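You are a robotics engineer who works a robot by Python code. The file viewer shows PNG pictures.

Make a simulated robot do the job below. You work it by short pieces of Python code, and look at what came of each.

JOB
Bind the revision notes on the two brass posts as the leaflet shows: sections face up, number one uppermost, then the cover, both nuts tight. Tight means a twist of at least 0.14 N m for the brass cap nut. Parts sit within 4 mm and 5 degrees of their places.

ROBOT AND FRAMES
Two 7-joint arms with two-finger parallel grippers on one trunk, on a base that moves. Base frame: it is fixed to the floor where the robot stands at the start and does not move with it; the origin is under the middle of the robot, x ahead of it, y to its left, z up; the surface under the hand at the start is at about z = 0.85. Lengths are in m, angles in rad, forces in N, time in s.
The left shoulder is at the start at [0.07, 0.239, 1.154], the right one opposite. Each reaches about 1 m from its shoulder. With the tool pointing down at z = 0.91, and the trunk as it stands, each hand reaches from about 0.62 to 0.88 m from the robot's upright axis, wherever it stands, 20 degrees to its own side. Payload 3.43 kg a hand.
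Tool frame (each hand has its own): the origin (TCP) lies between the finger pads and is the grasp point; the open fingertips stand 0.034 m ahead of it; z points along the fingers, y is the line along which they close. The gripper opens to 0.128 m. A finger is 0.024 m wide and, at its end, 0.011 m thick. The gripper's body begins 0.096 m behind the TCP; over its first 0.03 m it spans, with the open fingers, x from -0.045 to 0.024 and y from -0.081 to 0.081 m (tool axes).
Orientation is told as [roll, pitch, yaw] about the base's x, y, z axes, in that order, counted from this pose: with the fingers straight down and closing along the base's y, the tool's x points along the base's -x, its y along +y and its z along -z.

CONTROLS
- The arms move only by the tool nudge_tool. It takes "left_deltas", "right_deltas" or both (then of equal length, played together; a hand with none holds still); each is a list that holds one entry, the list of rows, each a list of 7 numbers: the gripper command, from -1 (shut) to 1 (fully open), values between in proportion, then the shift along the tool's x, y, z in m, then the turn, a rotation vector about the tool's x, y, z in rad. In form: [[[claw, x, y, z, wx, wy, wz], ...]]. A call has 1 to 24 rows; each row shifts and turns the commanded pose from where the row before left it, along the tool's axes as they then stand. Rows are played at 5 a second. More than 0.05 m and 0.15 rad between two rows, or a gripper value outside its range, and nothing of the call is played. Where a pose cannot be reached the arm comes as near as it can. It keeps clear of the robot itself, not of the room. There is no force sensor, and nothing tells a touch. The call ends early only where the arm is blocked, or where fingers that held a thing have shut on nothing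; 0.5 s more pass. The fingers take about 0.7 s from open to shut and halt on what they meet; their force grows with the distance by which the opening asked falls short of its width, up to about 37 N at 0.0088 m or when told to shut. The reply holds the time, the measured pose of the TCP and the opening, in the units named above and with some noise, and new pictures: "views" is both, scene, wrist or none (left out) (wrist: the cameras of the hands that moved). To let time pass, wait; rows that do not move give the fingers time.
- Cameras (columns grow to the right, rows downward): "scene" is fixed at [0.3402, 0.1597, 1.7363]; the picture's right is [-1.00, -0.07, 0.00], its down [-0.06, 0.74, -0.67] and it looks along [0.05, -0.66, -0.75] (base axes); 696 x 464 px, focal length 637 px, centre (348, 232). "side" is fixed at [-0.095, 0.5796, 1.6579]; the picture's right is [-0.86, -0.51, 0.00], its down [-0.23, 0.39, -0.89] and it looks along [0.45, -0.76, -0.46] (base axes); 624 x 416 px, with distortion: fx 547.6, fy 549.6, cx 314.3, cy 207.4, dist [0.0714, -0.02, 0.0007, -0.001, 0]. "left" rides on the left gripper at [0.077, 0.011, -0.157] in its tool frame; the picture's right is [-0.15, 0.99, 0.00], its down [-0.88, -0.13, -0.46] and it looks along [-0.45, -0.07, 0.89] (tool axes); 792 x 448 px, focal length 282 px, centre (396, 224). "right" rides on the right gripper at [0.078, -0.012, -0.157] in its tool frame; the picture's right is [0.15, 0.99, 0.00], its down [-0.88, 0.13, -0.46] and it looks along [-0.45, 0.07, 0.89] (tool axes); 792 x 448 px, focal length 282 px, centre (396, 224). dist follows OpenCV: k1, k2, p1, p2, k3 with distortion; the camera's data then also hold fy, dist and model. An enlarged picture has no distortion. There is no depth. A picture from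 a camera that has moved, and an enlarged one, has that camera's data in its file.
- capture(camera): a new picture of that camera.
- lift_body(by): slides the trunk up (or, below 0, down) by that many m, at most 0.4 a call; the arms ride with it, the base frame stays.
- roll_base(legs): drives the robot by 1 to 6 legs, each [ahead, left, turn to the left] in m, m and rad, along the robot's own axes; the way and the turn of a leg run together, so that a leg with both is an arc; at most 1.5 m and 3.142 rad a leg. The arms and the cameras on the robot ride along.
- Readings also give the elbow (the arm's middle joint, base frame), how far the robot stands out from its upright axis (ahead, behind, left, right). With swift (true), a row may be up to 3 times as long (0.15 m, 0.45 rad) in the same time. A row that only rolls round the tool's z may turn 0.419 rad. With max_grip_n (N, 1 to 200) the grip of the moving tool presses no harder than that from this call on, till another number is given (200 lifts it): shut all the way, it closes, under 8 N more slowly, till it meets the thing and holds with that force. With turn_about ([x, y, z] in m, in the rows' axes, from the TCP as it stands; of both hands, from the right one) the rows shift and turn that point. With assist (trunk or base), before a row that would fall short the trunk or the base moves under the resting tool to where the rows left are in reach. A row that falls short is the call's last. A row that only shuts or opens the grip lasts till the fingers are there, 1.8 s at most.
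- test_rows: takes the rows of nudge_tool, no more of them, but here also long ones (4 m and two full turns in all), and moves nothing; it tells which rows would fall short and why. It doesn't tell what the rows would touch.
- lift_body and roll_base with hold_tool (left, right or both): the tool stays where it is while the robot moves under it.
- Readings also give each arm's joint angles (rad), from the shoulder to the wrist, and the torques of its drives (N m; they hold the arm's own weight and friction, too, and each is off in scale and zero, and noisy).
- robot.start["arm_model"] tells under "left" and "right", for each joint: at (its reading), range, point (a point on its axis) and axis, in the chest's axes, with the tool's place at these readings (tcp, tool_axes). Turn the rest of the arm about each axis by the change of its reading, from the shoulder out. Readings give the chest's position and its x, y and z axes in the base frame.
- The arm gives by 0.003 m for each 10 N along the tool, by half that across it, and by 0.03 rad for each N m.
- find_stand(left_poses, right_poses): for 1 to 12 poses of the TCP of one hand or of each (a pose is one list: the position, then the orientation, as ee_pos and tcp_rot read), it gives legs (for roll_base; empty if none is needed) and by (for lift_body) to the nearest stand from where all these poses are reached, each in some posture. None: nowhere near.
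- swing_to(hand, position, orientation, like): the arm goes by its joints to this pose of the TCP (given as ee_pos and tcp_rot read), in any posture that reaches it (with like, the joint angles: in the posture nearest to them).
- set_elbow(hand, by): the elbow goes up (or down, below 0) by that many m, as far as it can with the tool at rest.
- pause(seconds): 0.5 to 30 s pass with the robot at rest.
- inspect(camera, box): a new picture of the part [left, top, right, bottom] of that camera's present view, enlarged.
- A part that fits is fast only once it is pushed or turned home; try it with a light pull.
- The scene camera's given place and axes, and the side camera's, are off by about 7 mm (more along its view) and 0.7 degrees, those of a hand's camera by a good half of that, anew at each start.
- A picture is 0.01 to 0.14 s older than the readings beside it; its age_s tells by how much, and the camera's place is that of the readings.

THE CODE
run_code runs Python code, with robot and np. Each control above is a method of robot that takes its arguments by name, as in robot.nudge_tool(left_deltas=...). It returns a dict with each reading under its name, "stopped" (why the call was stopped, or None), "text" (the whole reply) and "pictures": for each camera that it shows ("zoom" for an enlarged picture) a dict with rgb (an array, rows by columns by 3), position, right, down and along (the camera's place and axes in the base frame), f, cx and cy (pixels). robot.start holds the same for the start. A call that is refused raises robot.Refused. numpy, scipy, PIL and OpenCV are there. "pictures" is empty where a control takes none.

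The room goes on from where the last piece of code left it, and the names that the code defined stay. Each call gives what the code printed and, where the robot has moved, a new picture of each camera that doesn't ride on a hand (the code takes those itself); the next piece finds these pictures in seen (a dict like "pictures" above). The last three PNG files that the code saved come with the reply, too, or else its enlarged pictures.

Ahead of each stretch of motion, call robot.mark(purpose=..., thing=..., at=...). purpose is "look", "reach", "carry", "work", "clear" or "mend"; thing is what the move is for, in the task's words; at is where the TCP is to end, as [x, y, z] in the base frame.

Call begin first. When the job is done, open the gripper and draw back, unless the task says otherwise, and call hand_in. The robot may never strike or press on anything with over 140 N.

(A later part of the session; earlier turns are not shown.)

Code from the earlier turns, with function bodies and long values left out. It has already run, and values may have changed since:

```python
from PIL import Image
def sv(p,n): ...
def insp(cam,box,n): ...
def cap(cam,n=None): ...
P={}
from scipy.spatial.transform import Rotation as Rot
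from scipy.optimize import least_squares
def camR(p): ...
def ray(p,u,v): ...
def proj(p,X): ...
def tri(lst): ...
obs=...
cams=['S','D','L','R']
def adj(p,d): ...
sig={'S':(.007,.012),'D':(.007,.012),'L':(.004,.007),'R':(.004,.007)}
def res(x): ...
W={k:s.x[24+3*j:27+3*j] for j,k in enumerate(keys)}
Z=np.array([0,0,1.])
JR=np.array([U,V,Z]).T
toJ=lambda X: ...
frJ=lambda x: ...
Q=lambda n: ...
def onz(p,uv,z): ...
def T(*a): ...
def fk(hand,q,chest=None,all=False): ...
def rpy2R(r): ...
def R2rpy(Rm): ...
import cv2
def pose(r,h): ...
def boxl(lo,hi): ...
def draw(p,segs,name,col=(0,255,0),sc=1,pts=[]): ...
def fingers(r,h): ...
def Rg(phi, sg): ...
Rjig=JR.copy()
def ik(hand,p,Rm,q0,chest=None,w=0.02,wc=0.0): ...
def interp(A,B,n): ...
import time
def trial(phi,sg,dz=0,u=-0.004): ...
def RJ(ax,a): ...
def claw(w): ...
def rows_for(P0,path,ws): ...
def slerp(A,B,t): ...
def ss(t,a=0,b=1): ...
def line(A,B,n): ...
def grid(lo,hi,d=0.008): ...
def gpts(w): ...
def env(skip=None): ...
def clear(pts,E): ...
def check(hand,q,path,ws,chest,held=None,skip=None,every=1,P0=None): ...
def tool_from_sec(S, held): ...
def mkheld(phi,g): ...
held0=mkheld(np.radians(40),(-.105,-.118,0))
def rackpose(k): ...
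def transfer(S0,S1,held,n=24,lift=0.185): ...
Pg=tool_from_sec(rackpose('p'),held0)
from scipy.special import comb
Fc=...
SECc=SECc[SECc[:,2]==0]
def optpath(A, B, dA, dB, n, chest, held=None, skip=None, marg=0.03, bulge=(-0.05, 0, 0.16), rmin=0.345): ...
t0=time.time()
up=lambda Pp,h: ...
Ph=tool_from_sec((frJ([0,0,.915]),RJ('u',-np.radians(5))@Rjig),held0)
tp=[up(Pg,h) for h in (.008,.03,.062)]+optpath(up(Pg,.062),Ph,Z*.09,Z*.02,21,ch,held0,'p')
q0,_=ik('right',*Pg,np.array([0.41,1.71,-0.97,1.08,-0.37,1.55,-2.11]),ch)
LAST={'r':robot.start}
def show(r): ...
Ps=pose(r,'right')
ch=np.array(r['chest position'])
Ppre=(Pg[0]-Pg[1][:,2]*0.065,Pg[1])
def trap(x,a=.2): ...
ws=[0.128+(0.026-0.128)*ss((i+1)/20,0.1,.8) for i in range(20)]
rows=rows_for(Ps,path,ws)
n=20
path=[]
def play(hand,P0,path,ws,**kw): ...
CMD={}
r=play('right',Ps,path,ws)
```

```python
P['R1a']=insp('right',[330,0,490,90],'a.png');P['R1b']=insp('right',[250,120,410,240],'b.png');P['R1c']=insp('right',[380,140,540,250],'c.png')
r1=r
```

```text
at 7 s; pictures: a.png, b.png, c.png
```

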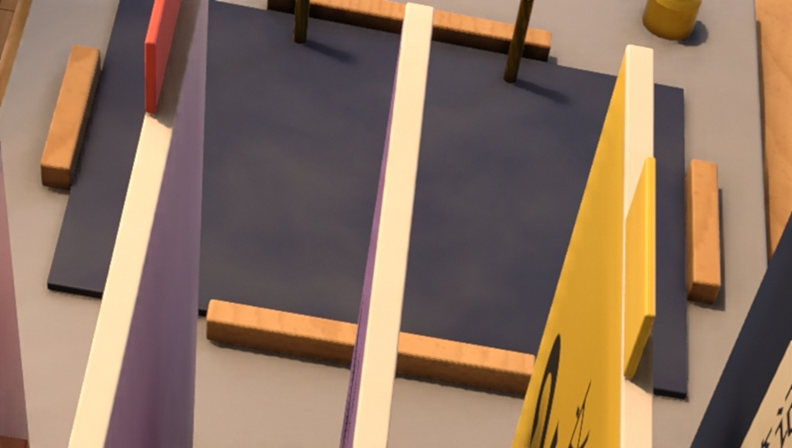

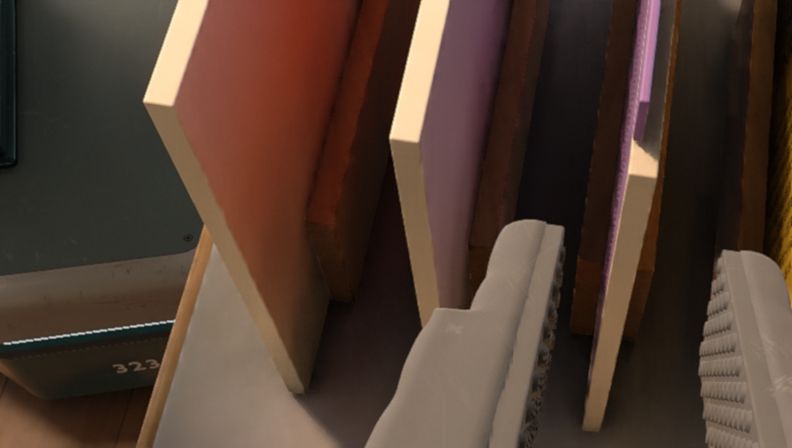

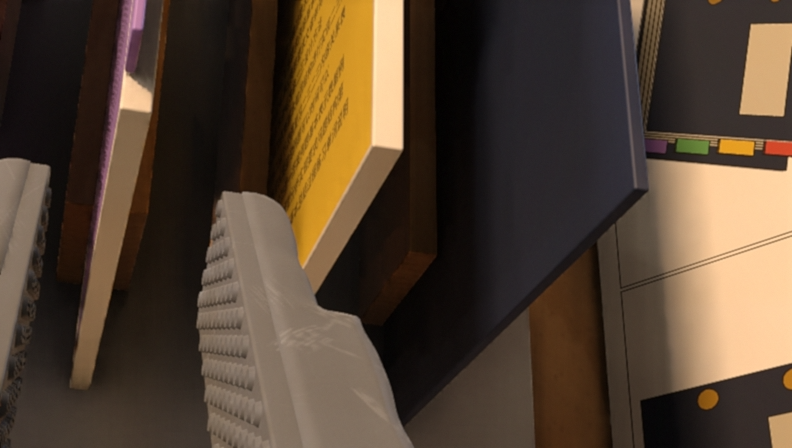

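```python
POSES={'R0':pose(robot.start,'right'),'L0':pose(robot.start,'left'),'R1':pose(r1,'right')}
PID={n:(n[0]+'0' if n[0] in 'LR' else None) for n in P}
for n in P:
    if n.startswith('R1'): PID[n]='R1'
def add(k,**o): obs.setdefault(k,{}).update(o)
add('bc_near_rack',R1a=(48,284));add('bc_far_rack',R1a=(687,392));add('bc_far_post',R1a=(684,88),Sp=(146,160),Dp=(180,115))
add('postN_bot',R1a=(300,39),Sp=(626,293),Dp=(446,275));add('postF_bot',R1a=(509.5,78),Sp=(375,197),Dp=(313.5,177))
add('postF_top',Sp=(360.5,133),Dp=(311.5,100.5));add('postN_top',Sp=(617,230),Dp=(444,197))
for k in('postF_top','postN_top','postF_bot','postN_bot'):
    for c in('Sj','Lj','Rj','Dj'): obs[k].pop(c,None)
add('postN_top',Lp=(318.5,61));add('postF_top',Lp=(328,267))
add('p_top',R1a=(420,5));add('y_top',R1a=(640,47))
obs['g_top2']={'S1':(569,324),'R1b':(159,104)}
obs['r_top2']={'S1':(448,292),'R1b':(404.5,140)}
obs['p_top2']={'S1':(330,262.5),'R1b':(643,177),'R1c':(136,111)}
obs['y_top2']={'S1':(214.5,231.5),'R1c':(387,148)}
obs['c_top2']={'S1':(104,191.5),'R1c':(641,189)}
obs['nutA']={'Sp':(76,284),'Dp':(93,148.5),'Lp':(486,402)}
obs['stop1']={'Sp':(288,248),'Dp':(239,179),'R1a':(551,32),'Lp':(417,292)}
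obs['stop2']={'Sp':(637,379),'Dp':(418,314),'Lp':(413,32)}
# tool-fixed points: (pose id, point in tool frame, picture, pixel, sigma px)
TOBS=[('R1',(0,.01355+.0055,.034),'S1',(310,193),2),('R1',(0,-.01355-.0055,.034),'S1',(403,216.5),2),
      ('R0',(0,.064+.0105,.034),'Sf',(280.5,441),1.5),
      ('L0',(0,.0695,.034),'Df',(251.5,371.5),1.5),('L0',(0,-.0695,.034),'Df',(386,286),1.5)]
MID=[('R1',(0.0105,0,.034),'R1z',(385,220.5),(1,8))]
def adjC(p,d):
    q=dict(p);C=camR(p);q['position']=np.array(p['position'])+C@d[:3];C2=C@Rot.from_rotvec(d[3:]).as_matrix()
    q['right'],q['down'],q['along']=C2.T;return q
def adjP(p,P0,d):
    q=dict(p);Rm=Rot.from_rotvec(d[3:]).as_matrix();q['position']=P0[0]+d[:3]+Rm@(p['position']-P0[0])
    for a in('right','down','along'): q[a]=Rm@p[a]
    return q
def BA(verbose=True):
    global MC,PC,W
    keys=list(obs);pk=list(POSES);n0=24+6*len(pk)
    used={c for o in obs.values() for c in o}|{t[2] for t in TOBS+MID}
    def un(x): return {c:x[6*i:6*i+6] for i,c in enumerate(cams)},{k:x[24+6*i:30+6*i] for i,k in enumerate(pk)}
    def qq(n,M,D):
        q=adjC(P[n],M[n[0]]);return adjP(q,POSES[PID[n]],D[PID[n]]) if PID.get(n) else q
    def f(x,pr=False):
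        M,D=un(x);r=[]
        for c in cams: r+=list(M[c][:3]/sig[c][0]/[1,1,2])+list(M[c][3:]/sig[c][1])
        for k in pk: r+=list(D[k][:3]/.0004)+list(D[k][3:]/.0015)
        Qs={n:qq(n,M,D) for n in used}
        for j,k in enumerate(keys):
            e=[proj(Qs[c],x[n0+3*j:n0+3+3*j])-uv for c,uv in obs[k].items()];r+=list(np.ravel(e))
            if pr: print(k,toJ(x[n0+3*j:n0+3+3*j]),np.abs(e).max().round(1))
        for k,pt,n,uv,sg in TOBS+MID:
            X=POSES[k][0]+D[k][:3]+Rot.from_rotvec(D[k][3:]).apply(POSES[k][1]@np.array(pt));e=proj(Qs[n],X)-uv;r+=list(e/sg)
            if pr: print(k,pt,n,e.round(1))
        return np.array(r)
    x0=np.concatenate([np.zeros(n0)]+[W[k] if k in W else tri([(P[c],uv) for c,uv in obs[k].items()]) for k in keys])
    s=least_squares(f,x0,loss='soft_l1',f_scale=1.5,x_scale=0.001)
    MC,PC=un(s.x);W={k:s.x[n0+3*j:n0+3+3*j] for j,k in enumerate(keys)}
    if verbose: f(s.x,True);print(MC,PC)
def Q(n):
    q=adjC(P[n],MC[n[0]]);return adjP(q,POSES[PID[n]],PC[PID[n]]) if PID.get(n) in PC else q
BA()
def onu(p,uv,u,ax=0):
    o,d=ray(p,*uv);oj=toJ(o);dj=d@JR;return oj+dj*(u-oj[ax])/dj[ax]
print('p bottom end',onu(Q('R1b'),(592,431),0.862,2),'g',onu(Q('R1b'),(297,392),0.862,2))
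```

```text
bc_far_rack [ 0.1075 -0.1464  0.8636] 1.1
bc_near_rack [-0.1073 -0.1475  0.8625] 1.3
bc_near_post [-0.108   0.0173  0.8634] 1.3
bc_far_post [0.1071 0.0186 0.8636] 1.0
postF_top [0.0395 0.0032 0.8993] 0.5
postN_top [-0.0405  0.0031  0.8992] 0.6
postF_bot [0.0395 0.0039 0.8638] 0.7
postN_bot [-0.0405  0.0035  0.8635] 0.8
mat_far [0.1381 0.1029 0.8601] 0.6
mat_near [-0.14    0.1012  0.858 ] 1.4
nutA [0.1008 0.0634 0.8723] 0.7
nutB [ 0.1158 -0.1863  0.8706] 1.4
g_top [-0.1    -0.2336  1.0092] 1.8
r_top [-0.0524 -0.2331  1.01  ] 0.7
p_top [-0.0041 -0.2331  1.009 ] 1.2
y_top [ 0.0439 -0.2326  1.0089] 1.0
c_top [ 0.0925 -0.2297  1.0107] 0.9
g_top2 [-0.0993 -0.4421  1.0081] 0.4
r_top2 [-0.0511 -0.442   1.0084] 0.5
p_top2 [-0.0029 -0.4417  1.0079] 0.3
y_top2 [ 0.0451 -0.4416  1.0083] 0.0
g_bot [-0.0998 -0.2347  0.8594] 0.3
r_bot [-0.0514 -0.2346  0.8596] 0.6
p_bot [-0.0028 -0.2347  0.8593] 0.9
y_bot [ 0.0448 -0.2332  0.8608] 0.3
c_bot [ 0.0941 -0.2315  0.8594] 0.5
c_top2 [ 0.0932 -0.4443  1.0115] 0.4
stop1 [0.0532 0.0294 0.8678] 1.0
stop2 [-0.0553  0.028   0.8674] 2.2
R1 (0, 0.019049999999999997, 0.034) S1 [-0.5  0.4]
R1 (0, -0.019049999999999997, 0.034) S1 [-2.   0.7]
R0 (0, 0.0745, 0.034) Sf [ 0.4 -2.3]
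L0 (0, 0.0695, 0.034) Df [ 0.4 -0.7]
L0 (0, -0.0695, 0.034) Df [ 0.1 -0.4]
R1 (0.0105, 0, 0.034) R1z [0.7 0.7]
{'S': array([ 0.0007,  0.0018, -0.0178, -0.0045,  0.0017,  0.004 ]), 'D': array([ 0.0047, -0.0022,  0.0021,  0.0017, -0.0056,  0.0016]), 'L': array([-0.0003, -0.004 , -0.0015,  0.0004,  0.0088,  0.0067]), 'R': array([ 0.0013,  0.0007,  0.0102,  0.0036,  0.0017, -0.0052])} {'R0': array([ 0.0002, -0.0003,  0.0001, -0.0009, -0.0003,  0.0005]), 'L0': array([-0.    ,  0.0001, -0.0001,  0.0004, -0.0001, -0.0001]), 'R1': array([-0.0002,  0.0002, -0.    ,  0.0003, -0.0001, -0.0005])}
p bottom end [-0.0024 -0.4428  0.862 ] g [-0.0986 -0.4431  0.862 ]
at 7 s; pictures: none, as the robot has not moved
```

```python
POSES['L1']=pose(r1,'left')
P['L1f']=insp('left',[270,130,520,260],'a.png');P['L1j']=insp('left',[140,5,345,210],'b.png');PID['L1f']=PID['L1j']='L1'
MID+=[('R0',(0.0105,-.0653,.034),'Rr',(405,224),(1.5,8)),('R0',(0.0105,.0653,.034),'Rj',(447,152),(1.5,8))]
BA(False);print(MC,toJ(W['postF_top']),toJ(W['postN_top']),toJ(W['p_top2']))
print(POSES['L1'][0],r1['left_tcp_rot'])
```

```text
{'S': array([ 0.001 ,  0.0017, -0.0184, -0.0046,  0.0014,  0.004 ]), 'D': array([ 0.0053, -0.0021,  0.0014,  0.0018, -0.006 ,  0.0016]), 'L': array([-0.0001, -0.004 , -0.0018,  0.0003,  0.0091,  0.0066]), 'R': array([ 0.0014,  0.0008,  0.0098,  0.0036,  0.0017, -0.0055])} [0.0395 0.0034 0.8994] [-0.0406  0.0033  0.8993] [-0.0029 -0.4418  1.0079]
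[ 0.5564 -0.1019  1.1778] [0.001, 0.002, 0.002]
at 7 s; pictures: a.png, b.png
```

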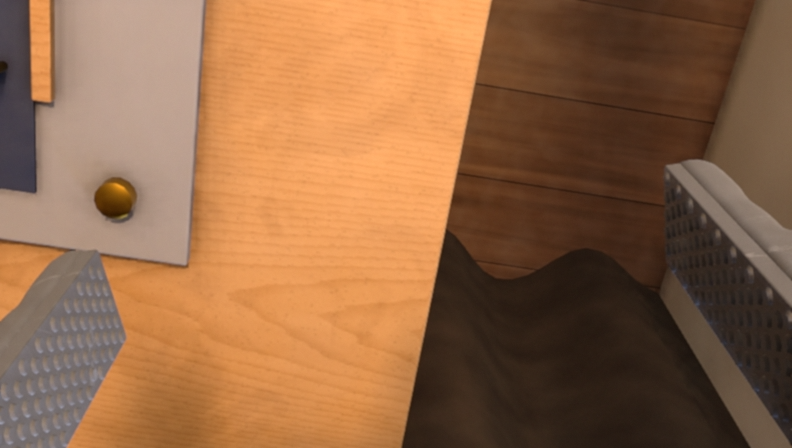

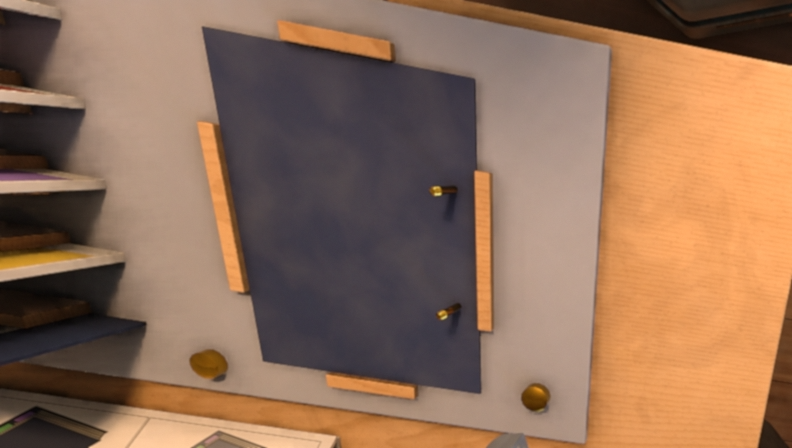

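```python
MID+=[('L1',(0.0105,-.0654,.034),'L1f',(99,252),(1.5,4)),('L1',(0.0105,.0654,.034),'L1f',(666,165),(1.5,4)),('L1',(-0.0105,-.0654,.034),'L1f',(125,338),(1.5,4)),('L1',(-0.0105,.0654,.034),'L1f',(666,258),(1.5,4))]
add('bc_far_rack',L1j=(262,361));add('bc_near_rack',L1j=(202.5,27));add('bc_near_post',L1j=(475,78.5));add('bc_far_post',L1j=(480.5,393));add('nutA',L1j=(535,397.5));add('stop1',L1j=(493,331.5));add('stop2',L1j=(489.5,173))
BA(False)
d=W['bc_far_post']-W['bc_near_post']+W['bc_far_rack']-W['bc_near_rack'];e=W['bc_far_post']-W['bc_far_rack']+W['bc_near_post']-W['bc_near_rack']
print(np.degrees([np.arctan2(d[1],d[0]),np.arctan2(-e[0],e[1])]))
ang=(np.arctan2(d[1],d[0])+np.arctan2(-e[0],e[1]))/2
U=np.array([np.cos(ang),np.sin(ang),0]);V=np.array([-np.sin(ang),np.cos(ang),0]);JR=np.array([U,V,Z]).T
O=(W['postF_top']+W['postN_top']+W['postF_bot']+W['postN_bot'])/4;O[2]=np.mean([W[k][2] for k in W if k.startswith('bc_')])-0.865;print(O)
BA()
```

```text
[-17.8479 -17.9273]
[ 0.5019 -0.2861 -0.0017]
bc_far_rack [ 0.1075 -0.1507  0.8655] 1.3
bc_near_rack [-0.1076 -0.1508  0.8641] 1.3
bc_near_post [-0.1077  0.0145  0.865 ] 1.1
bc_far_post [0.1078 0.0147 0.8653] 1.0
postF_top [ 0.0401 -0.0004  0.901 ] 0.6
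postN_top [-0.0401 -0.0001  0.9009] 0.7
postF_bot [0.0401 0.0003 0.8655] 0.6
postN_bot [-0.04    0.0002  0.8651] 0.8
mat_far [0.1393 0.099  0.8619] 0.4
mat_near [-0.1394  0.0986  0.8597] 1.4
nutA [0.1016 0.0598 0.8742] 1.3
nutB [ 0.1157 -0.1905  0.8723] 1.3
g_top [-0.1007 -0.2371  1.0109] 1.8
r_top [-0.053  -0.2367  1.0118] 0.7
p_top [-0.0048 -0.2369  1.0109] 1.1
y_top [ 0.0433 -0.2366  1.0108] 0.9
c_top [ 0.0921 -0.234   1.0126] 0.9
g_top2 [-0.101  -0.4458  1.0099] 0.5
r_top2 [-0.0528 -0.4459  1.0102] 0.6
p_top2 [-0.0045 -0.4458  1.0097] 0.3
y_top2 [ 0.0436 -0.4459  1.0102] 0.1
g_bot [-0.1005 -0.238   0.861 ] 0.4
r_bot [-0.0521 -0.2381  0.8612] 0.6
p_bot [-0.0034 -0.2384  0.8609] 0.9
y_bot [ 0.0443 -0.2372  0.8625] 0.2
c_bot [ 0.0937 -0.2357  0.8611] 0.6
c_top2 [ 0.0918 -0.4488  1.0134] 0.6
stop1 [0.054  0.0258 0.8695] 1.1
stop2 [-0.0547  0.0248  0.869 ] 2.4
R1 (0, 0.019049999999999997, 0.034) S1 [-0.3  0.8]
R1 (0, -0.019049999999999997, 0.034) S1 [-1.9  1.2]
R0 (0, 0.0745, 0.034) Sf [ 0.1 -2.3]
L0 (0, 0.0695, 0.034) Df [ 1.1 -0.9]
L0 (0, -0.0695, 0.034) Df [ 0.5 -0.4]
R1 (0.0105, 0, 0.034) R1z [0.3 0.9]
R0 (0.0105, -0.0653, 0.034) Rr [0.2 1.5]
R0 (0.0105, 0.0653, 0.034) Rj [0.6 2.4]
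L1 (0.0105, -0.0654, 0.034) L1f [-0.1  1.4]
L1 (0.0105, 0.0654, 0.034) L1f [-0.3  5.5]
L1 (-0.0105, -0.0654, 0.034) L1f [-0.1 -5.8]
L1 (-0.0105, 0.0654, 0.034) L1f [ 0.9 -2.1]
{'S': array([ 0.0014,  0.0018, -0.0197, -0.0047,  0.0011,  0.0034]), 'D': array([ 0.0066, -0.002 , -0.0005,  0.0018, -0.0071,  0.0018]), 'L': array([ 0.0002, -0.0044, -0.0032, -0.0008,  0.011 ,  0.0065]), 'R': array([ 0.0013,  0.0007,  0.0096,  0.0034,  0.0023, -0.0064])} {'R0': array([ 0.0001, -0.0002,  0.0001, -0.0007, -0.0003,  0.0006]), 'L0': array([ 0.    ,  0.0001, -0.0001, -0.0001,  0.0001, -0.0001]), 'R1': array([-0.0002,  0.0002, -0.    ,  0.0005, -0.    , -0.0003]), 'L1': array([ 0.    , -0.    , -0.    ,  0.0004, -0.0003,  0.0001])}
at 7 s; pictures: none, as the robot has not moved
```

```python
Rrack=JR@np.array([[0,1,0],[0,0,-1],[-1,0,0.]]).T;Rjig=JR.copy()
slot={'g':-0.1008,'r':-0.0526,'p':-0.0044,'y':0.0437,'c':0.0921}
def rackpose(k): return (frJ([slot[k],-0.3415,0.874]),Rrack)
Pg=tool_from_sec(rackpose('p'),held0)
Ps=pose(LAST['r'],'right')
L=lambda x:[float(v) for v in x]
robot.mark(purpose='reach',thing='section 4 (purple)',at=L(Pg[0]))
path=line(Ps,Pg,5)+[Pg,Pg]
r=play('right',Ps,path,[0.026]*6+[0])
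P['t']=insp('right',[330,0,490,240],'a.png');insp('scene',[310,90,440,190],'b.png');
```

```text
t 10.1 stopped None | pos J [-0.0063 -0.4457  0.9936] err mm [-1.9  0.8  1.6] rot err [-0.004 -0.001 -0.003] w 0.0054
  q [0.429, 1.719, -1.021, 1.124, -0.349, 1.506, -2.126] tau [5.02, 29.43, 6.82, -0.91, 0.85, 0.87, 0.05] chest [0.004, -0.0035, 1.2461]
at 10 s; pictures: scene, side, a.png, b.png
```

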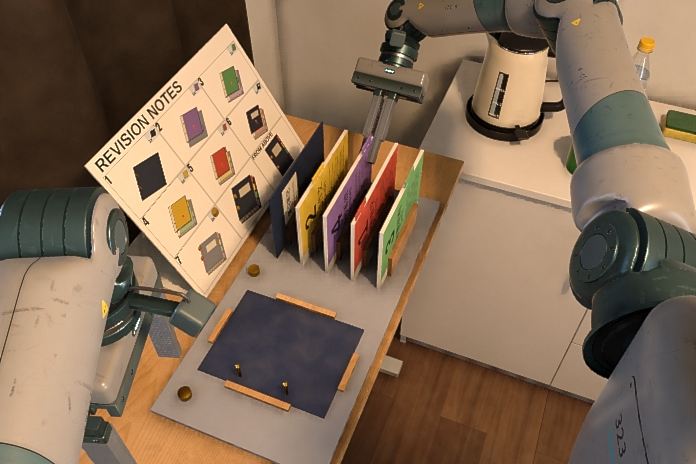

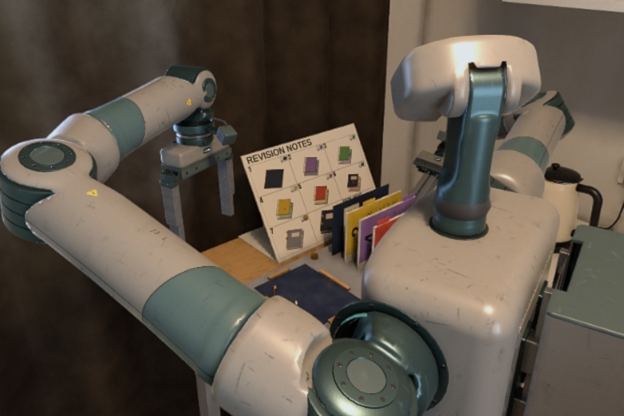

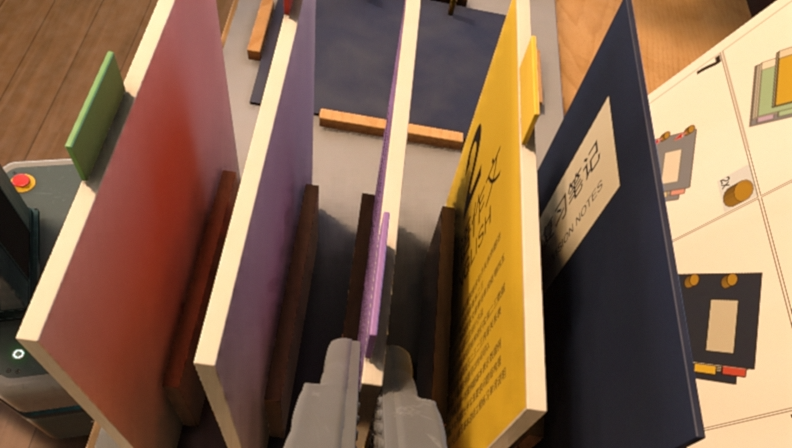

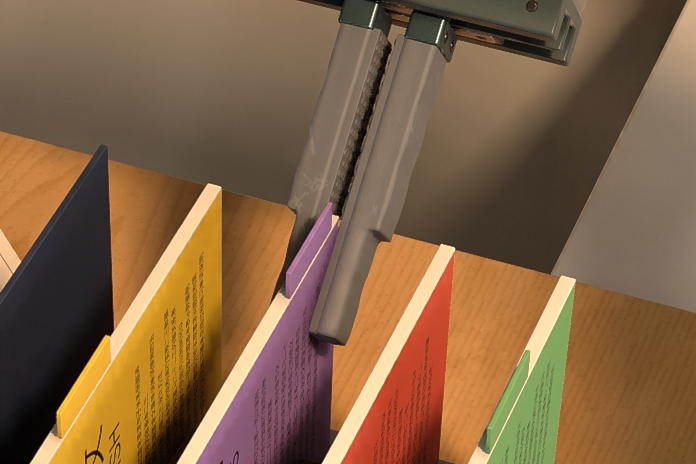

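```python
r=LAST['r'];Ps=pose(r,'right');ch=np.array(r['chest position'])
def held_from(Pt,S): return (Pt[1].T@(S[0]-Pt[0]),Pt[1].T@S[1])
TILT=np.radians(5)
Ph=tool_from_sec((frJ([0,0,.920]),RJ('u',-TILT)@Rjig),held0)
path=[up(Ps,h) for h in (.008,.03,.062)]+optpath(up(Ps,.062),Ph,Z*.11,Z*.02,21,ch,held0,'p',marg=.033)
check('right',np.array(r['right_joint angles']),path,0.006,ch,held0,'p',every=2,P0=Ps)
print(robot.test_rows(right_deltas=[rows_for(Ps,path,0)])['text'])
```

```text
0 [-0.006 -0.446  1.002] [ 0.43  1.71 -1.    1.11 -0.37  1.52 -2.11] 0.0 F (0.0203, 'sec_r') B (0.0789, 'sec_r') S (-0.0237, 'walls') arm (0.1656, 'kettle')
2 [-0.006 -0.446  1.056] [ 0.45  1.77 -0.94  1.14 -0.37  1.58 -2.04] 0.0 F (0.0284, 'sec_r') B (0.1137, 'sec_r') S (0.012, 'walls') arm (0.1958, 'kettle')
4 [-0.005 -0.423  1.114] [ 0.47  1.84 -0.91  1.2  -0.26  1.6  -1.91] 0.0 F (0.0677, 'sec_y') B (0.1332, 'sec_g') S (0.033, 'sec_y') arm (0.2282, 'kettle')
6 [-0.005 -0.387  1.151] [ 0.52  1.9  -0.99  1.34 -0.06  1.51 -1.78] 0.0 F (0.1043, 'sec_y') B (0.1322, 'sec_y') S (0.0301, 'sec_r') arm (0.2418, 'kettle')
8 [-0.014 -0.352  1.169] [ 0.58  1.99 -1.12  1.53  0.14  1.36 -1.7 ] 0.0 F (0.125, 'sec_y') B (0.1179, 'sec_y') S (0.0319, 'sec_r') arm (0.2519, 'sec_r')
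10 [-0.038 -0.315  1.164] [ 0.64  2.08 -1.26  1.77  0.31  1.18 -1.67] 0.0 F (0.1192, 'sec_r') B (0.0938, 'sec_r') S (0.0317, 'sec_r') arm (0.2136, 'sec_g')
12 [-0.071 -0.275  1.142] [ 0.7   2.14 -1.43  2.01  0.48  1.01 -1.71] 0.0 F (0.0944, 'sec_r') B (0.0545, 'sec_g') S (0.0479, 'sec_g') arm (0.1781, 'sec_g')
14 [-0.104 -0.235  1.109] [ 0.77  2.15 -1.62  2.22  0.66  0.86 -1.82] 0.0 F (0.0614, 'sec_g') B (0.0337, 'sec_g') S (0.0645, 'sec_g') arm (0.1716, 'sec_g')
16 [-0.125 -0.199  1.072] [ 0.84  2.08 -1.83  2.35  0.87  0.77 -2.  ] 0.0 F (0.04, 'sec_g') B (0.0325, 'sec_g') S (0.0591, 'sec_g') arm (0.1804, 'sec_g')
18 [-0.128 -0.169  1.032] [ 0.89  1.95 -2.    2.4   1.13  0.8  -2.2 ] 0.0 F (0.0404, 'sec_g') B (0.0475, 'sec_g') S (0.0518, 'sec_g') arm (0.1849, 'sec_g')
20 [-0.118 -0.144  0.988] [ 0.85  1.75 -2.09  2.38  1.35  0.94 -2.34] 0.0 F (0.0565, 'sec_g') B (0.0392, 'sec_g') S (0.0644, 'postN') arm (0.1838, 'sec_g')
22 [-0.107 -0.122  0.944] [ 0.75  1.57 -2.07  2.33  1.48  1.08 -2.36] 0.0 F (0.0536, 'nstop') B (0.0242, 'board') S (0.0272, 'postN') arm (0.1731, 'table')
23 [-0.105 -0.118  0.93 ] [ 0.71  1.52 -2.05  2.3   1.5   1.12 -2.36] 0.0 F (0.0395, 'nstop') B (0.0147, 'table') S (0.0158, 'postF') arm (0.1649, 'table')
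max step 0.03319528886493229 0.12287569474620867
every row is in reach
at 10 s; pictures: scene, side
```

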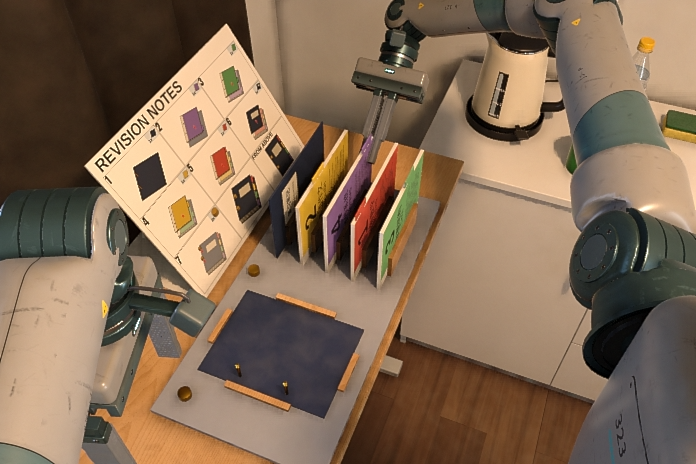

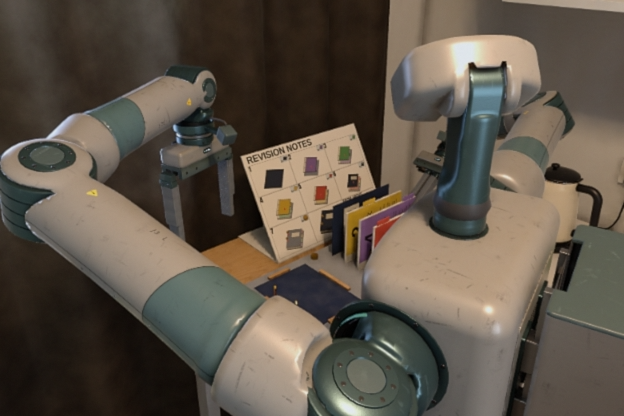

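```python
robot.mark(purpose='carry',thing='section 4 (purple)',at=L(Ph[0]))
full=path;Ps0=Ps
r=play('right',Ps,full[:3],0)
def shot(cam,box,name=None,key=None):
    key=key or {'scene':'St','side':'Dt','left':'Lt','right':'Rt'}[cam]
    P[key]=robot.inspect(camera=cam,box=[int(round(b)) for b in box])['pictures']['zoom'];PID[key]=None
    if name: sv(P[key],name)
    return Q(key)
def secl(S,dims=((-.105,-.136,-.003),(.105,.012,.003))): return [(S[0]+S[1]@a,S[0]+S[1]@b) for a,b in boxl(*dims)]
def sec_from(Pt,held): return (Pt[0]+Pt[1]@held[0],Pt[1]@held[1])
S=sec_from(pose(r,'right'),held0)
draw(shot('scene',[280,90,430,260]),secl(S),'a.png',sc=2)
```

```text
t 11.2 stopped None | pos J [-0.0061 -0.4461  1.056 ] err mm [ 0.2 -0.4  0.4] rot err [ 0.002  0.003 -0.001] w 0.0054
  q [0.456, 1.789, -0.948, 1.155, -0.365, 1.574, -2.037] tau [5.04, 28.29, 8.25, -1.47, 0.99, 0.54, 0.05] chest [0.0035, -0.0033, 1.2461]
at 11 s; pictures: scene, side, a.png
```

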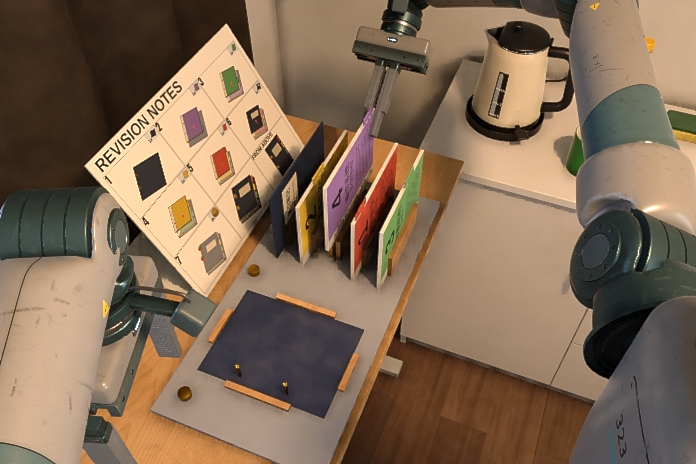

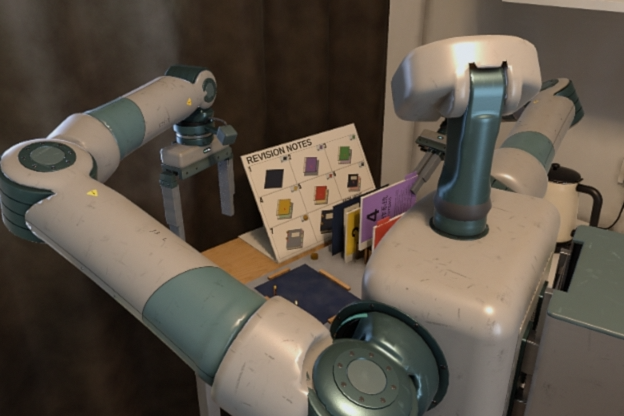

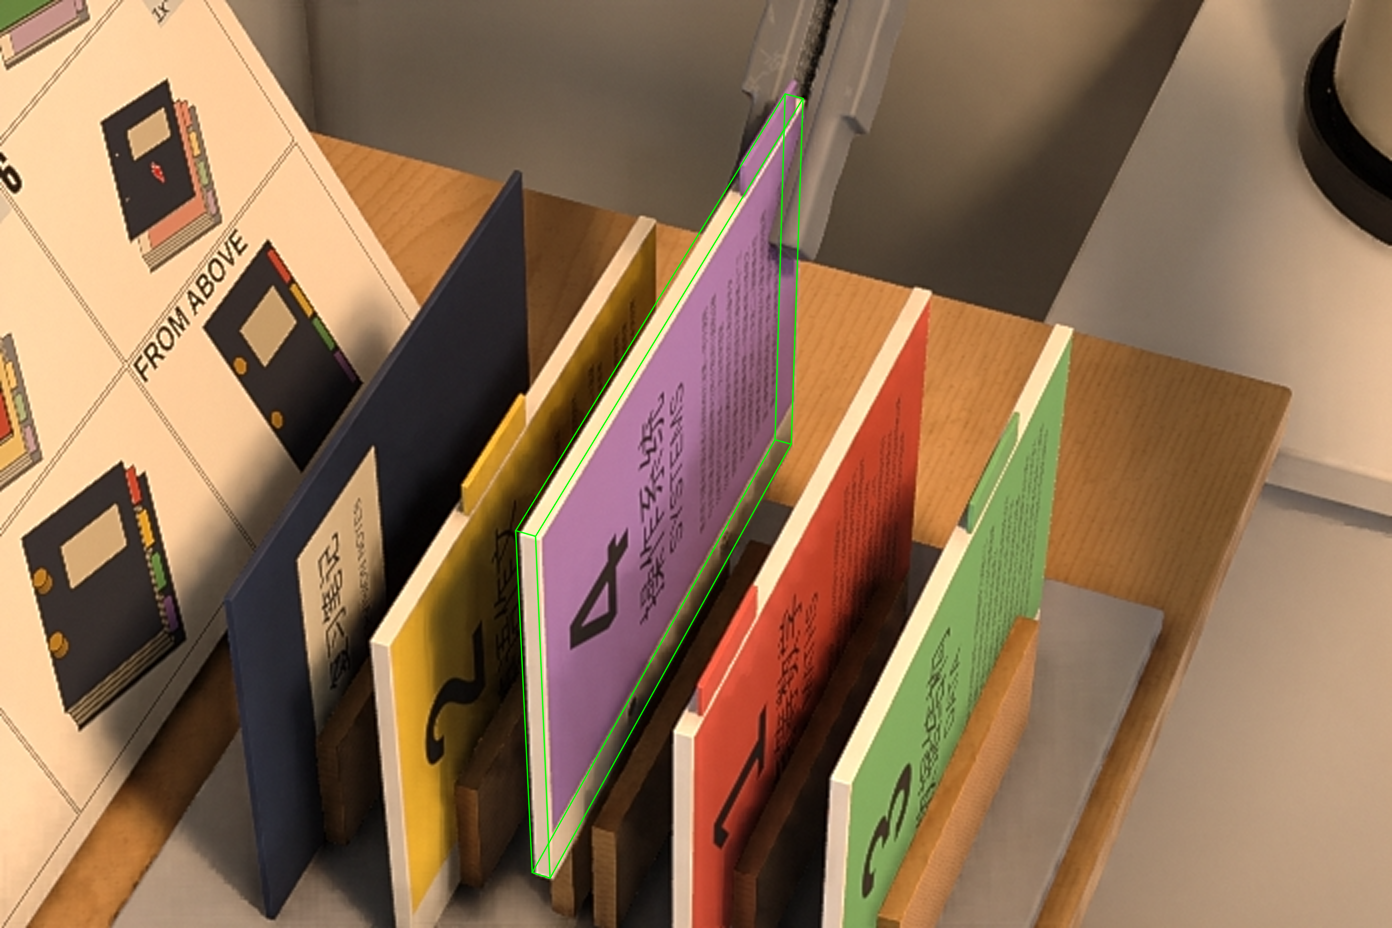

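```python
r=play('right',pose(r,'right'),full[3:],0)
S=sec_from(pose(r,'right'),held0)
draw(shot('scene',[180,260,380,420]),secl(S),'a.png',sc=2)
draw(shot('left',[110,0,300,200]),secl(S),'b.png',sc=2)
draw(shot('right',[250,0,600,330]),secl(S),'c.png',sc=2)
```

```text
t 16.2 stopped None | pos J [-0.1065 -0.1183  0.9309] err mm [-1.5 -0.8  0.6] rot err [-0.002  0.002  0.004] w 0.0054
  q [0.918, 1.529, -2.267, 2.321, 1.492, 1.122, -2.367] tau [2.73, 12.79, 3.06, 7.29, -1.16, 1.1, -0.07] chest [0.0037, -0.0029, 1.2432]
at 16 s; pictures: scene, side, a.png, b.png, c.png
```

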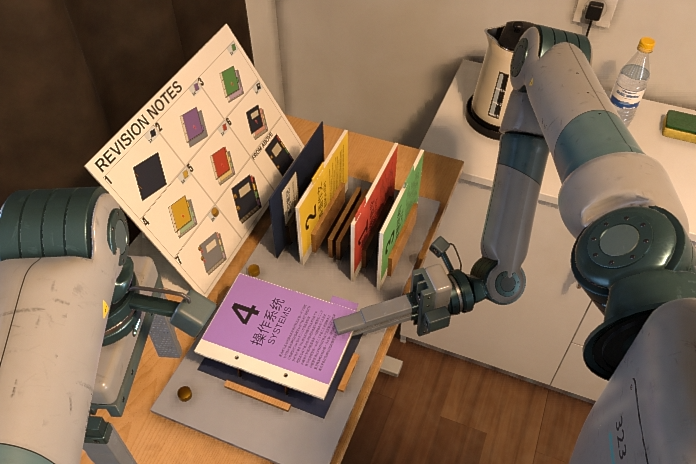

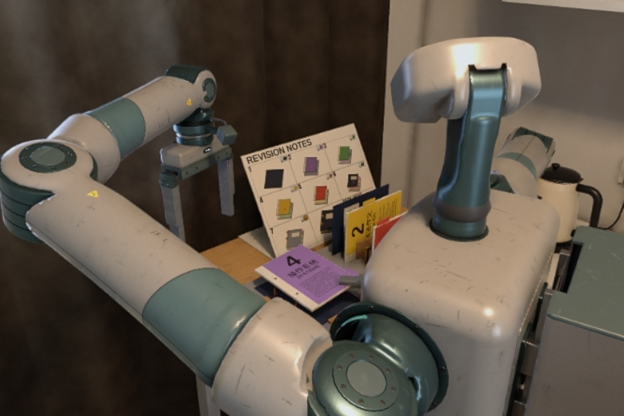

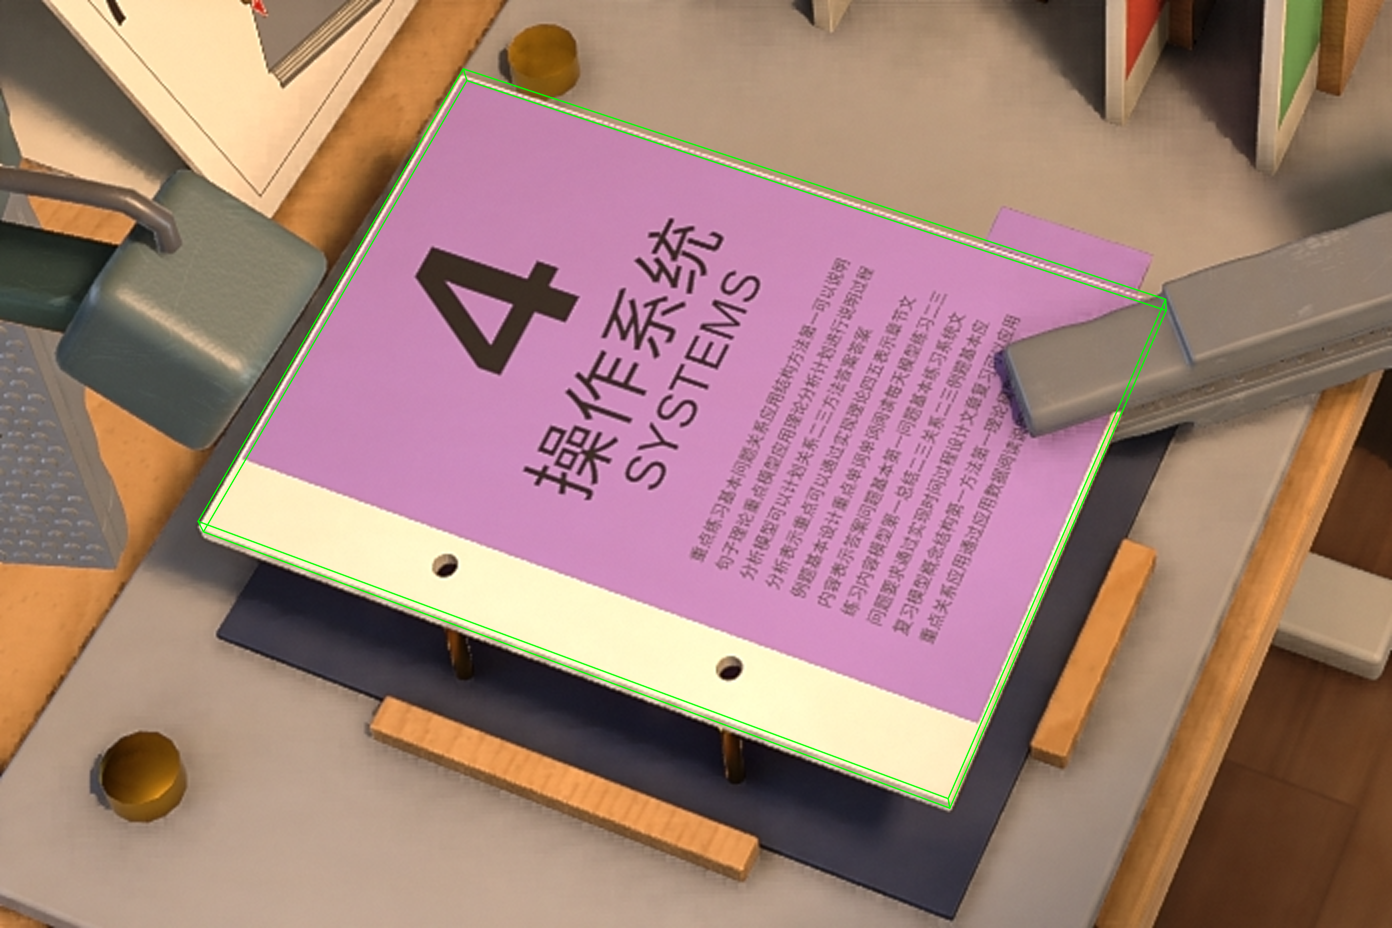

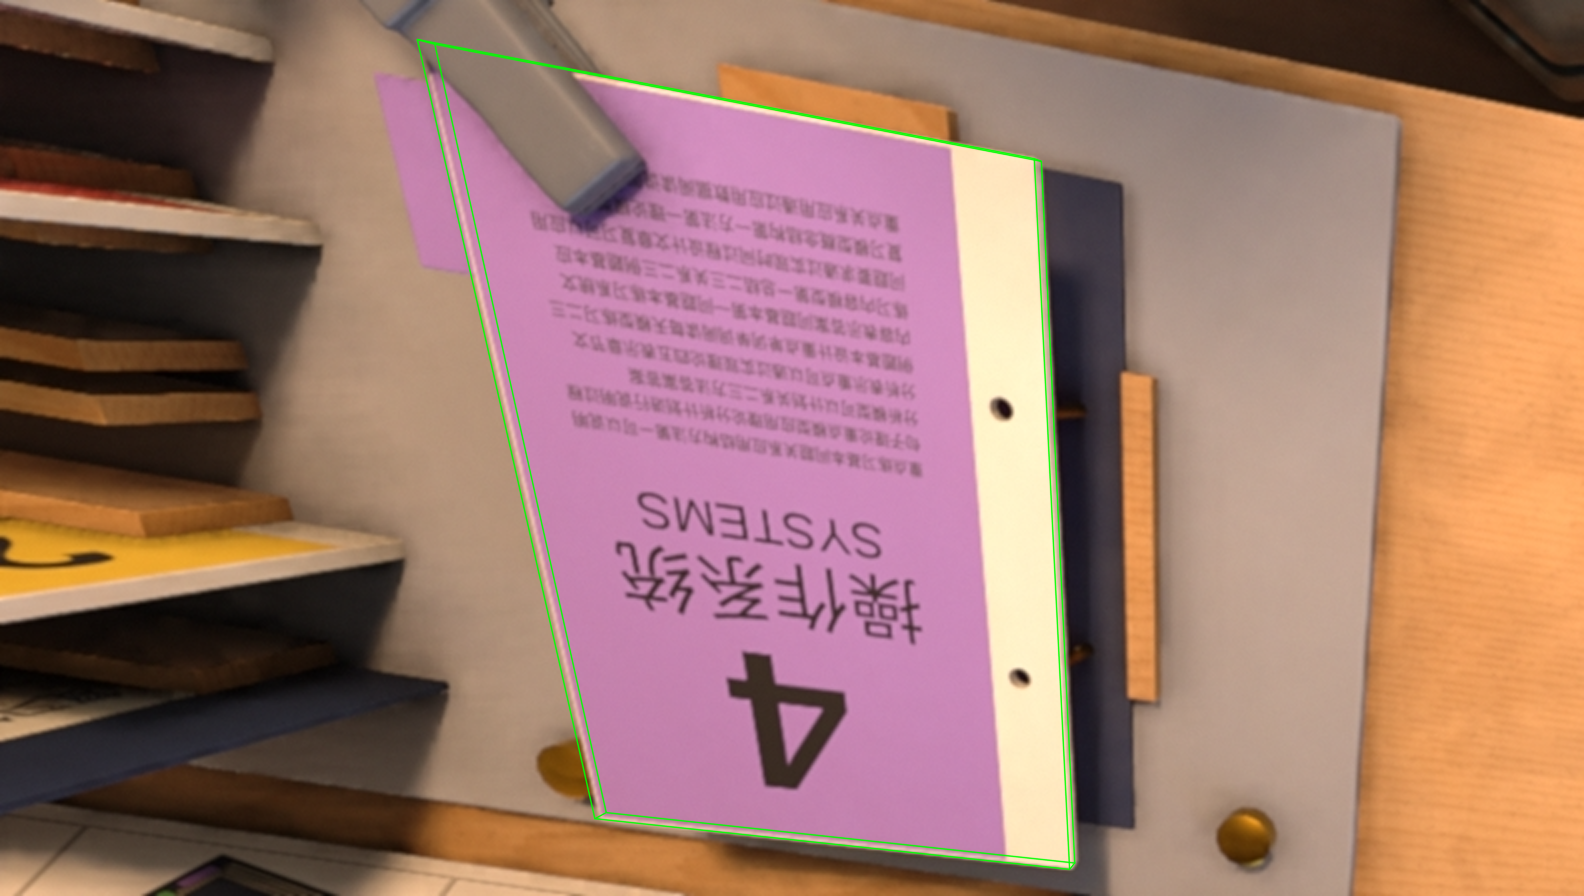

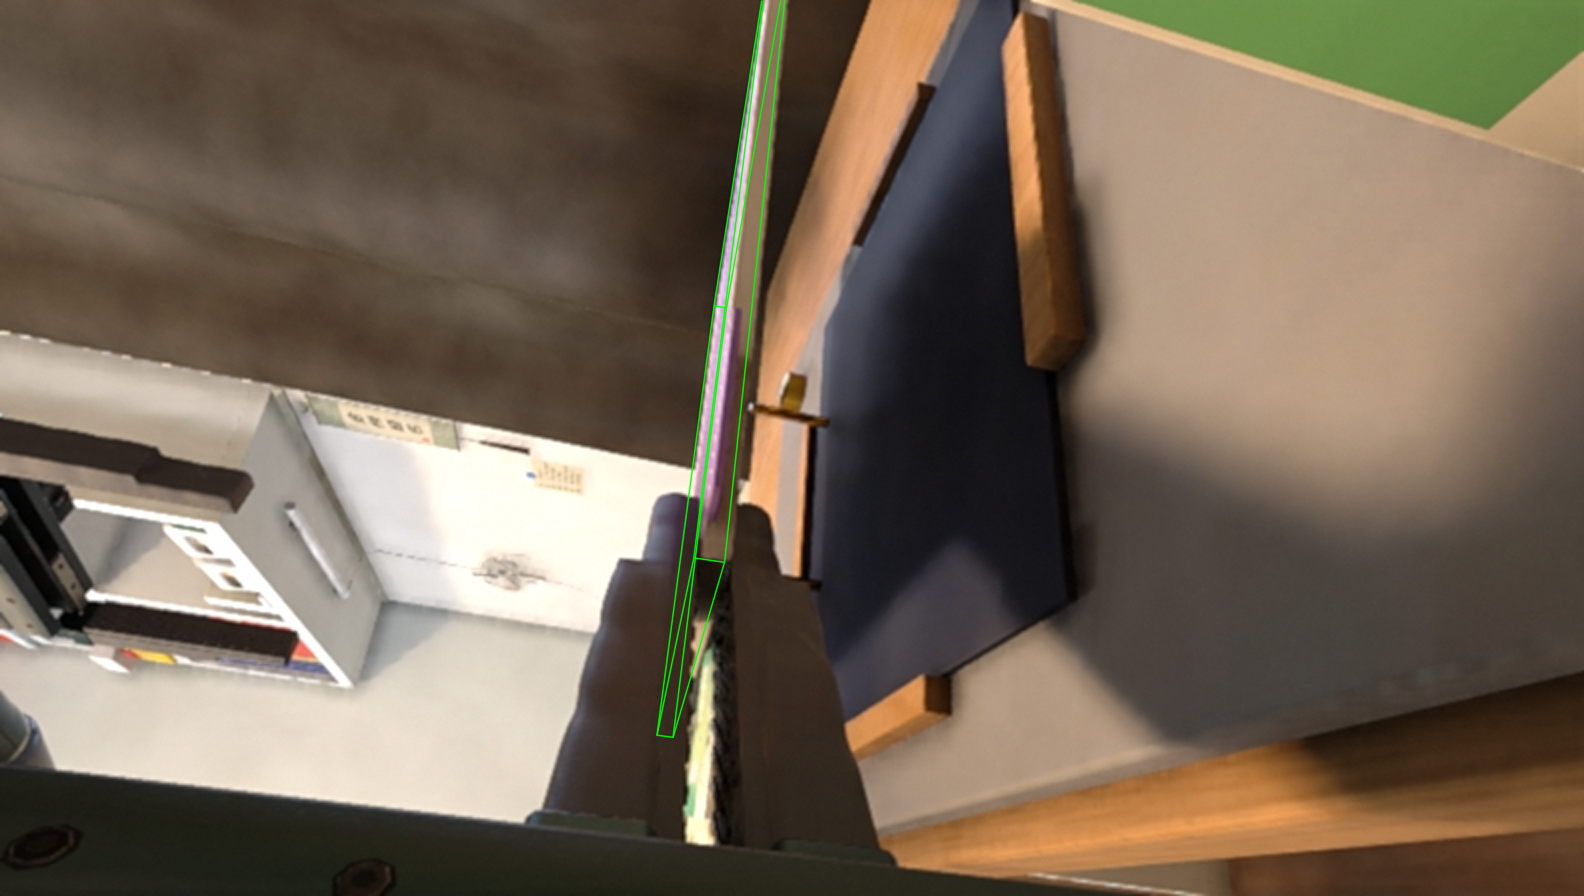

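```python
def fullcam(cam):
    k={'scene':'Sx','side':'Dx','left':'Lx','right':'Rx'}[cam];P[k]=cap(cam);PID[k]=None;return Q(k)
def zoomat(cam,X,z=6,name=None,key=None):
    p=fullcam(cam);h,w=p['rgb'].shape[:2];c=proj(p,X);bw,bh=w/z/2,h/z/2
    c=np.clip(c,[bw,bh],[w-bw,h-bh]);return shot(cam,[c[0]-bw,c[1]-bh,c[0]+bw,c[1]+bh],name,key)
def rect(p,o,ex,ey,xr,yr,res=.0001):
    xs=np.arange(xr[0],xr[1],res);ys=np.arange(yr[0],yr[1],res)
    X=o+xs[None,:,None]*ex+ys[:,None,None]*ey;uv=(proj(p,X)-.5).astype(np.float32)
    return cv2.remap(np.ascontiguousarray(p['rgb']).astype(np.uint8),uv[...,0],uv[...,1],cv2.INTER_CUBIC),xs,ys
def regist(p,ref):
    # shift camera so the spine stop lines up with the calibrated reference
    a=[cv2.cvtColor(rect(q,frJ([0,0,.8695]),U,V,(-.062,.062),(.019,.034),.0002)[0],cv2.COLOR_RGB2LAB).astype(np.float32) for q in (p,ref)]
    m=cv2.matchTemplate(a[0],a[1][14:-14,14:-14],cv2.TM_CCOEFF_NORMED);iy,ix=np.unravel_index(m.argmax(),m.shape)
    sub=lambda l,c,r:(l-r)/(2*(l-2*c+r))
    d=np.array([ix+sub(*m[iy,ix-1:ix+2])-14,iy+sub(*m[iy-1:iy+2,ix])-14])*.0002
    q=dict(p);q['position']=p['position']-U*d[0]-V*d[1];return q,d,m.max()
def holes(S,th=.003,name='a.png',camsel=('scene','left','side'),dark=False):
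    views={};tiles=[];out=[]
    for cam in camsel:
        q=zoomat(cam,frJ([0,.005,.89]),{'scene':6,'left':4.2,'side':6}[cam])
        if cam=='left': q,d,m=regist(q,Q('Lp'));print('left reg',d*1000,m)
        views[cam]=q
    for s in (1,-1):
        o=S[0]+S[1]@[s*.04,0,th];row=[];l=[]
        for cam,q in views.items():
            im,xs,ys=rect(q,o,S[1][:,0],S[1][:,1],(-.011,.011),(-.011,.011))
            g=cv2.GaussianBlur(im.astype(np.float32),(0,0),2);bg=np.median(g.reshape(-1,3),0);dd=np.minimum(np.linalg.norm(g-bg,axis=2),20 if dark else 70)
            yy,xx=np.mgrid[-45:46,-45:46];rr=np.hypot(xx,yy);K=((rr<36)&(rr>29))/((rr<36)&(rr>29)).sum()-((rr>=36)&(rr<43))/((rr>=36)&(rr<43)).sum()
            m=cv2.filter2D(dd,-1,K.astype(np.float32));iy,ix=np.unravel_index(m[45:-45,45:-45].argmax(),m[45:-45,45:-45].shape);iy+=45;ix+=45
            X=o+S[1][:,0]*xs[ix]+S[1][:,1]*ys[iy];l.append((q,proj(q,X)));print('  ',s,cam,(toJ(X)*1000).round(1),round(float(m[iy,ix]),1))
            im=im.copy();cv2.circle(im,(int(ix),int(iy)),36,(0,255,0),1);row.append(im)
        X=tri(l);out.append(X);tiles.append(np.hstack(row));print('hole',s,(toJ(X)*1000).round(1),[(proj(q,X)-uv).round(1).tolist() for q,uv in l])
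    Image.fromarray(np.vstack(tiles)).save(name);return out,views
H,vw=holes(S)
sv(vw['side'],'b.png')
q=zoomat('right',frJ([0,0,.885]),4);draw(q,[],'c.png',pts=[W[k] for k in('postF_top','postF_bot','postN_bot','bc_far_post','nutA')])
```

```text
left reg [0.0875 0.0111] 0.97377956
   1 scene [ 37.2   0.5 923.1] 56.5
   1 left [ 37.7  -0.3 923.2] 55.0
   1 side [ 35.8   0.7 923.1] 53.5
hole 1 [ 38.2  -1.  920.9] [[0.3, -1.8], [0.8, -0.2], [-0.2, 0.3]]
   -1 scene [-42.7  -0.  923.3] 56.8
   -1 left [-42.1  -1.  923.3] 55.3
   -1 side [-44.4   0.2 923.2] 54.7
hole -1 [-41.9  -1.8 920.8] [[0.7, -2.1], [1.2, 0.1], [-0.2, 0.3]]
at 16 s; pictures: a.png, b.png, c.png
```

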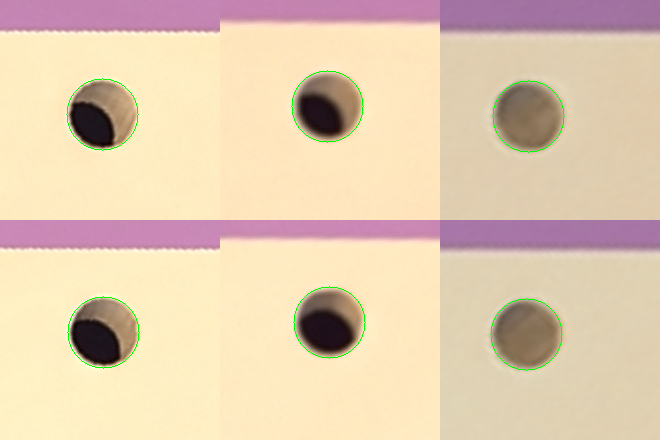

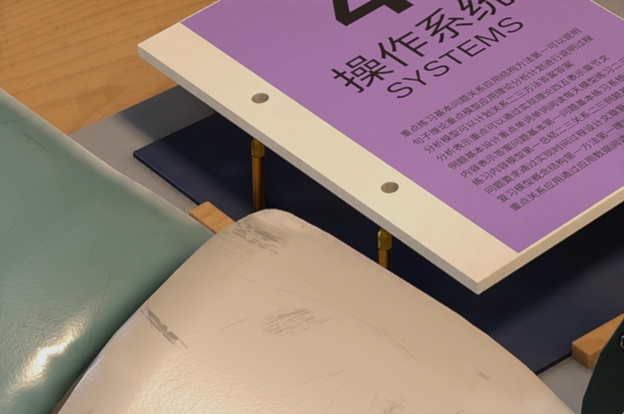

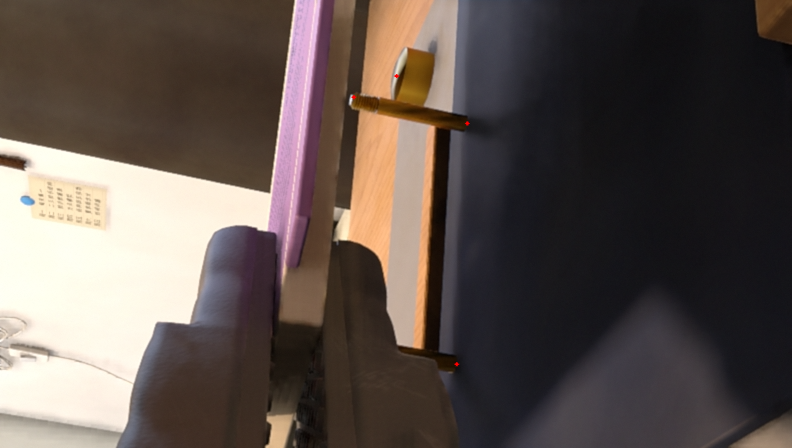

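```python
def sec_meas(H,S,th=.003):
    a=H[0]-H[1];a/=np.linalg.norm(a);n=S[1][:,2];yaw=np.dot(np.cross(S[1][:,0],a),n)
    Rs=Rot.from_rotvec(n*yaw).as_matrix()@S[1];return ((H[0]+H[1])/2-th*n,Rs)
Ps=pose(LAST['r'],'right');held=held_from(Ps,sec_meas(H,S));print((held[0]-held0[0])*1000,Rot.from_matrix(held[1]@held0[1].T).as_rotvec())
heldP=held
Rt=RJ('u',-TILT)@Rjig
P1=tool_from_sec((frJ([0,0,.906]),Rt),held)
r=play('right',Ps,line(Ps,P1,3),0)
S=sec_from(pose(r,'right'),held);H,vw=holes(S);sv(vw['scene'],'b.png')
```

```text
[ 0.9592  2.4375 -0.5548] [-0.     -0.0052  0.    ]
t 17.7 stopped None | pos J [-0.1063 -0.1147  0.9173] err mm [-0.5  1.  -1.3] rot err [ 0.001 -0.003  0.002] w 0.0054
  q [0.773, 1.494, -2.14, 2.293, 1.499, 1.155, -2.381] tau [2.72, 15.97, 3.34, 7.31, -1.08, 0.96, -0.04] chest [0.0022, -0.0028, 1.2427]
left reg [ 0.1011 -0.0158] 0.96469206
   1 scene [ 40.2  -0.3 908.5] 58.3
   1 left [ 40.3  -1.1 908.5] 54.5
   1 side [ 41.8  -1.6 908.6] 53.6
hole 1 [ 39.7   0.  910.3] [[0.3, -2.0], [1.1, -0.1], [-0.2, 0.3]]
   -1 scene [-40.   -0.3 908.2] 57.9
   -1 left [-40.3  -1.2 908.3] 53.9
   -1 side [-38.6  -1.6 908.3] 53.5
hole -1 [-40.5   0.  910. ] [[0.7, -2.0], [1.4, 0.3], [-0.1, 0.2]]
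at 18 s; pictures: scene, side, a.png, b.png
```

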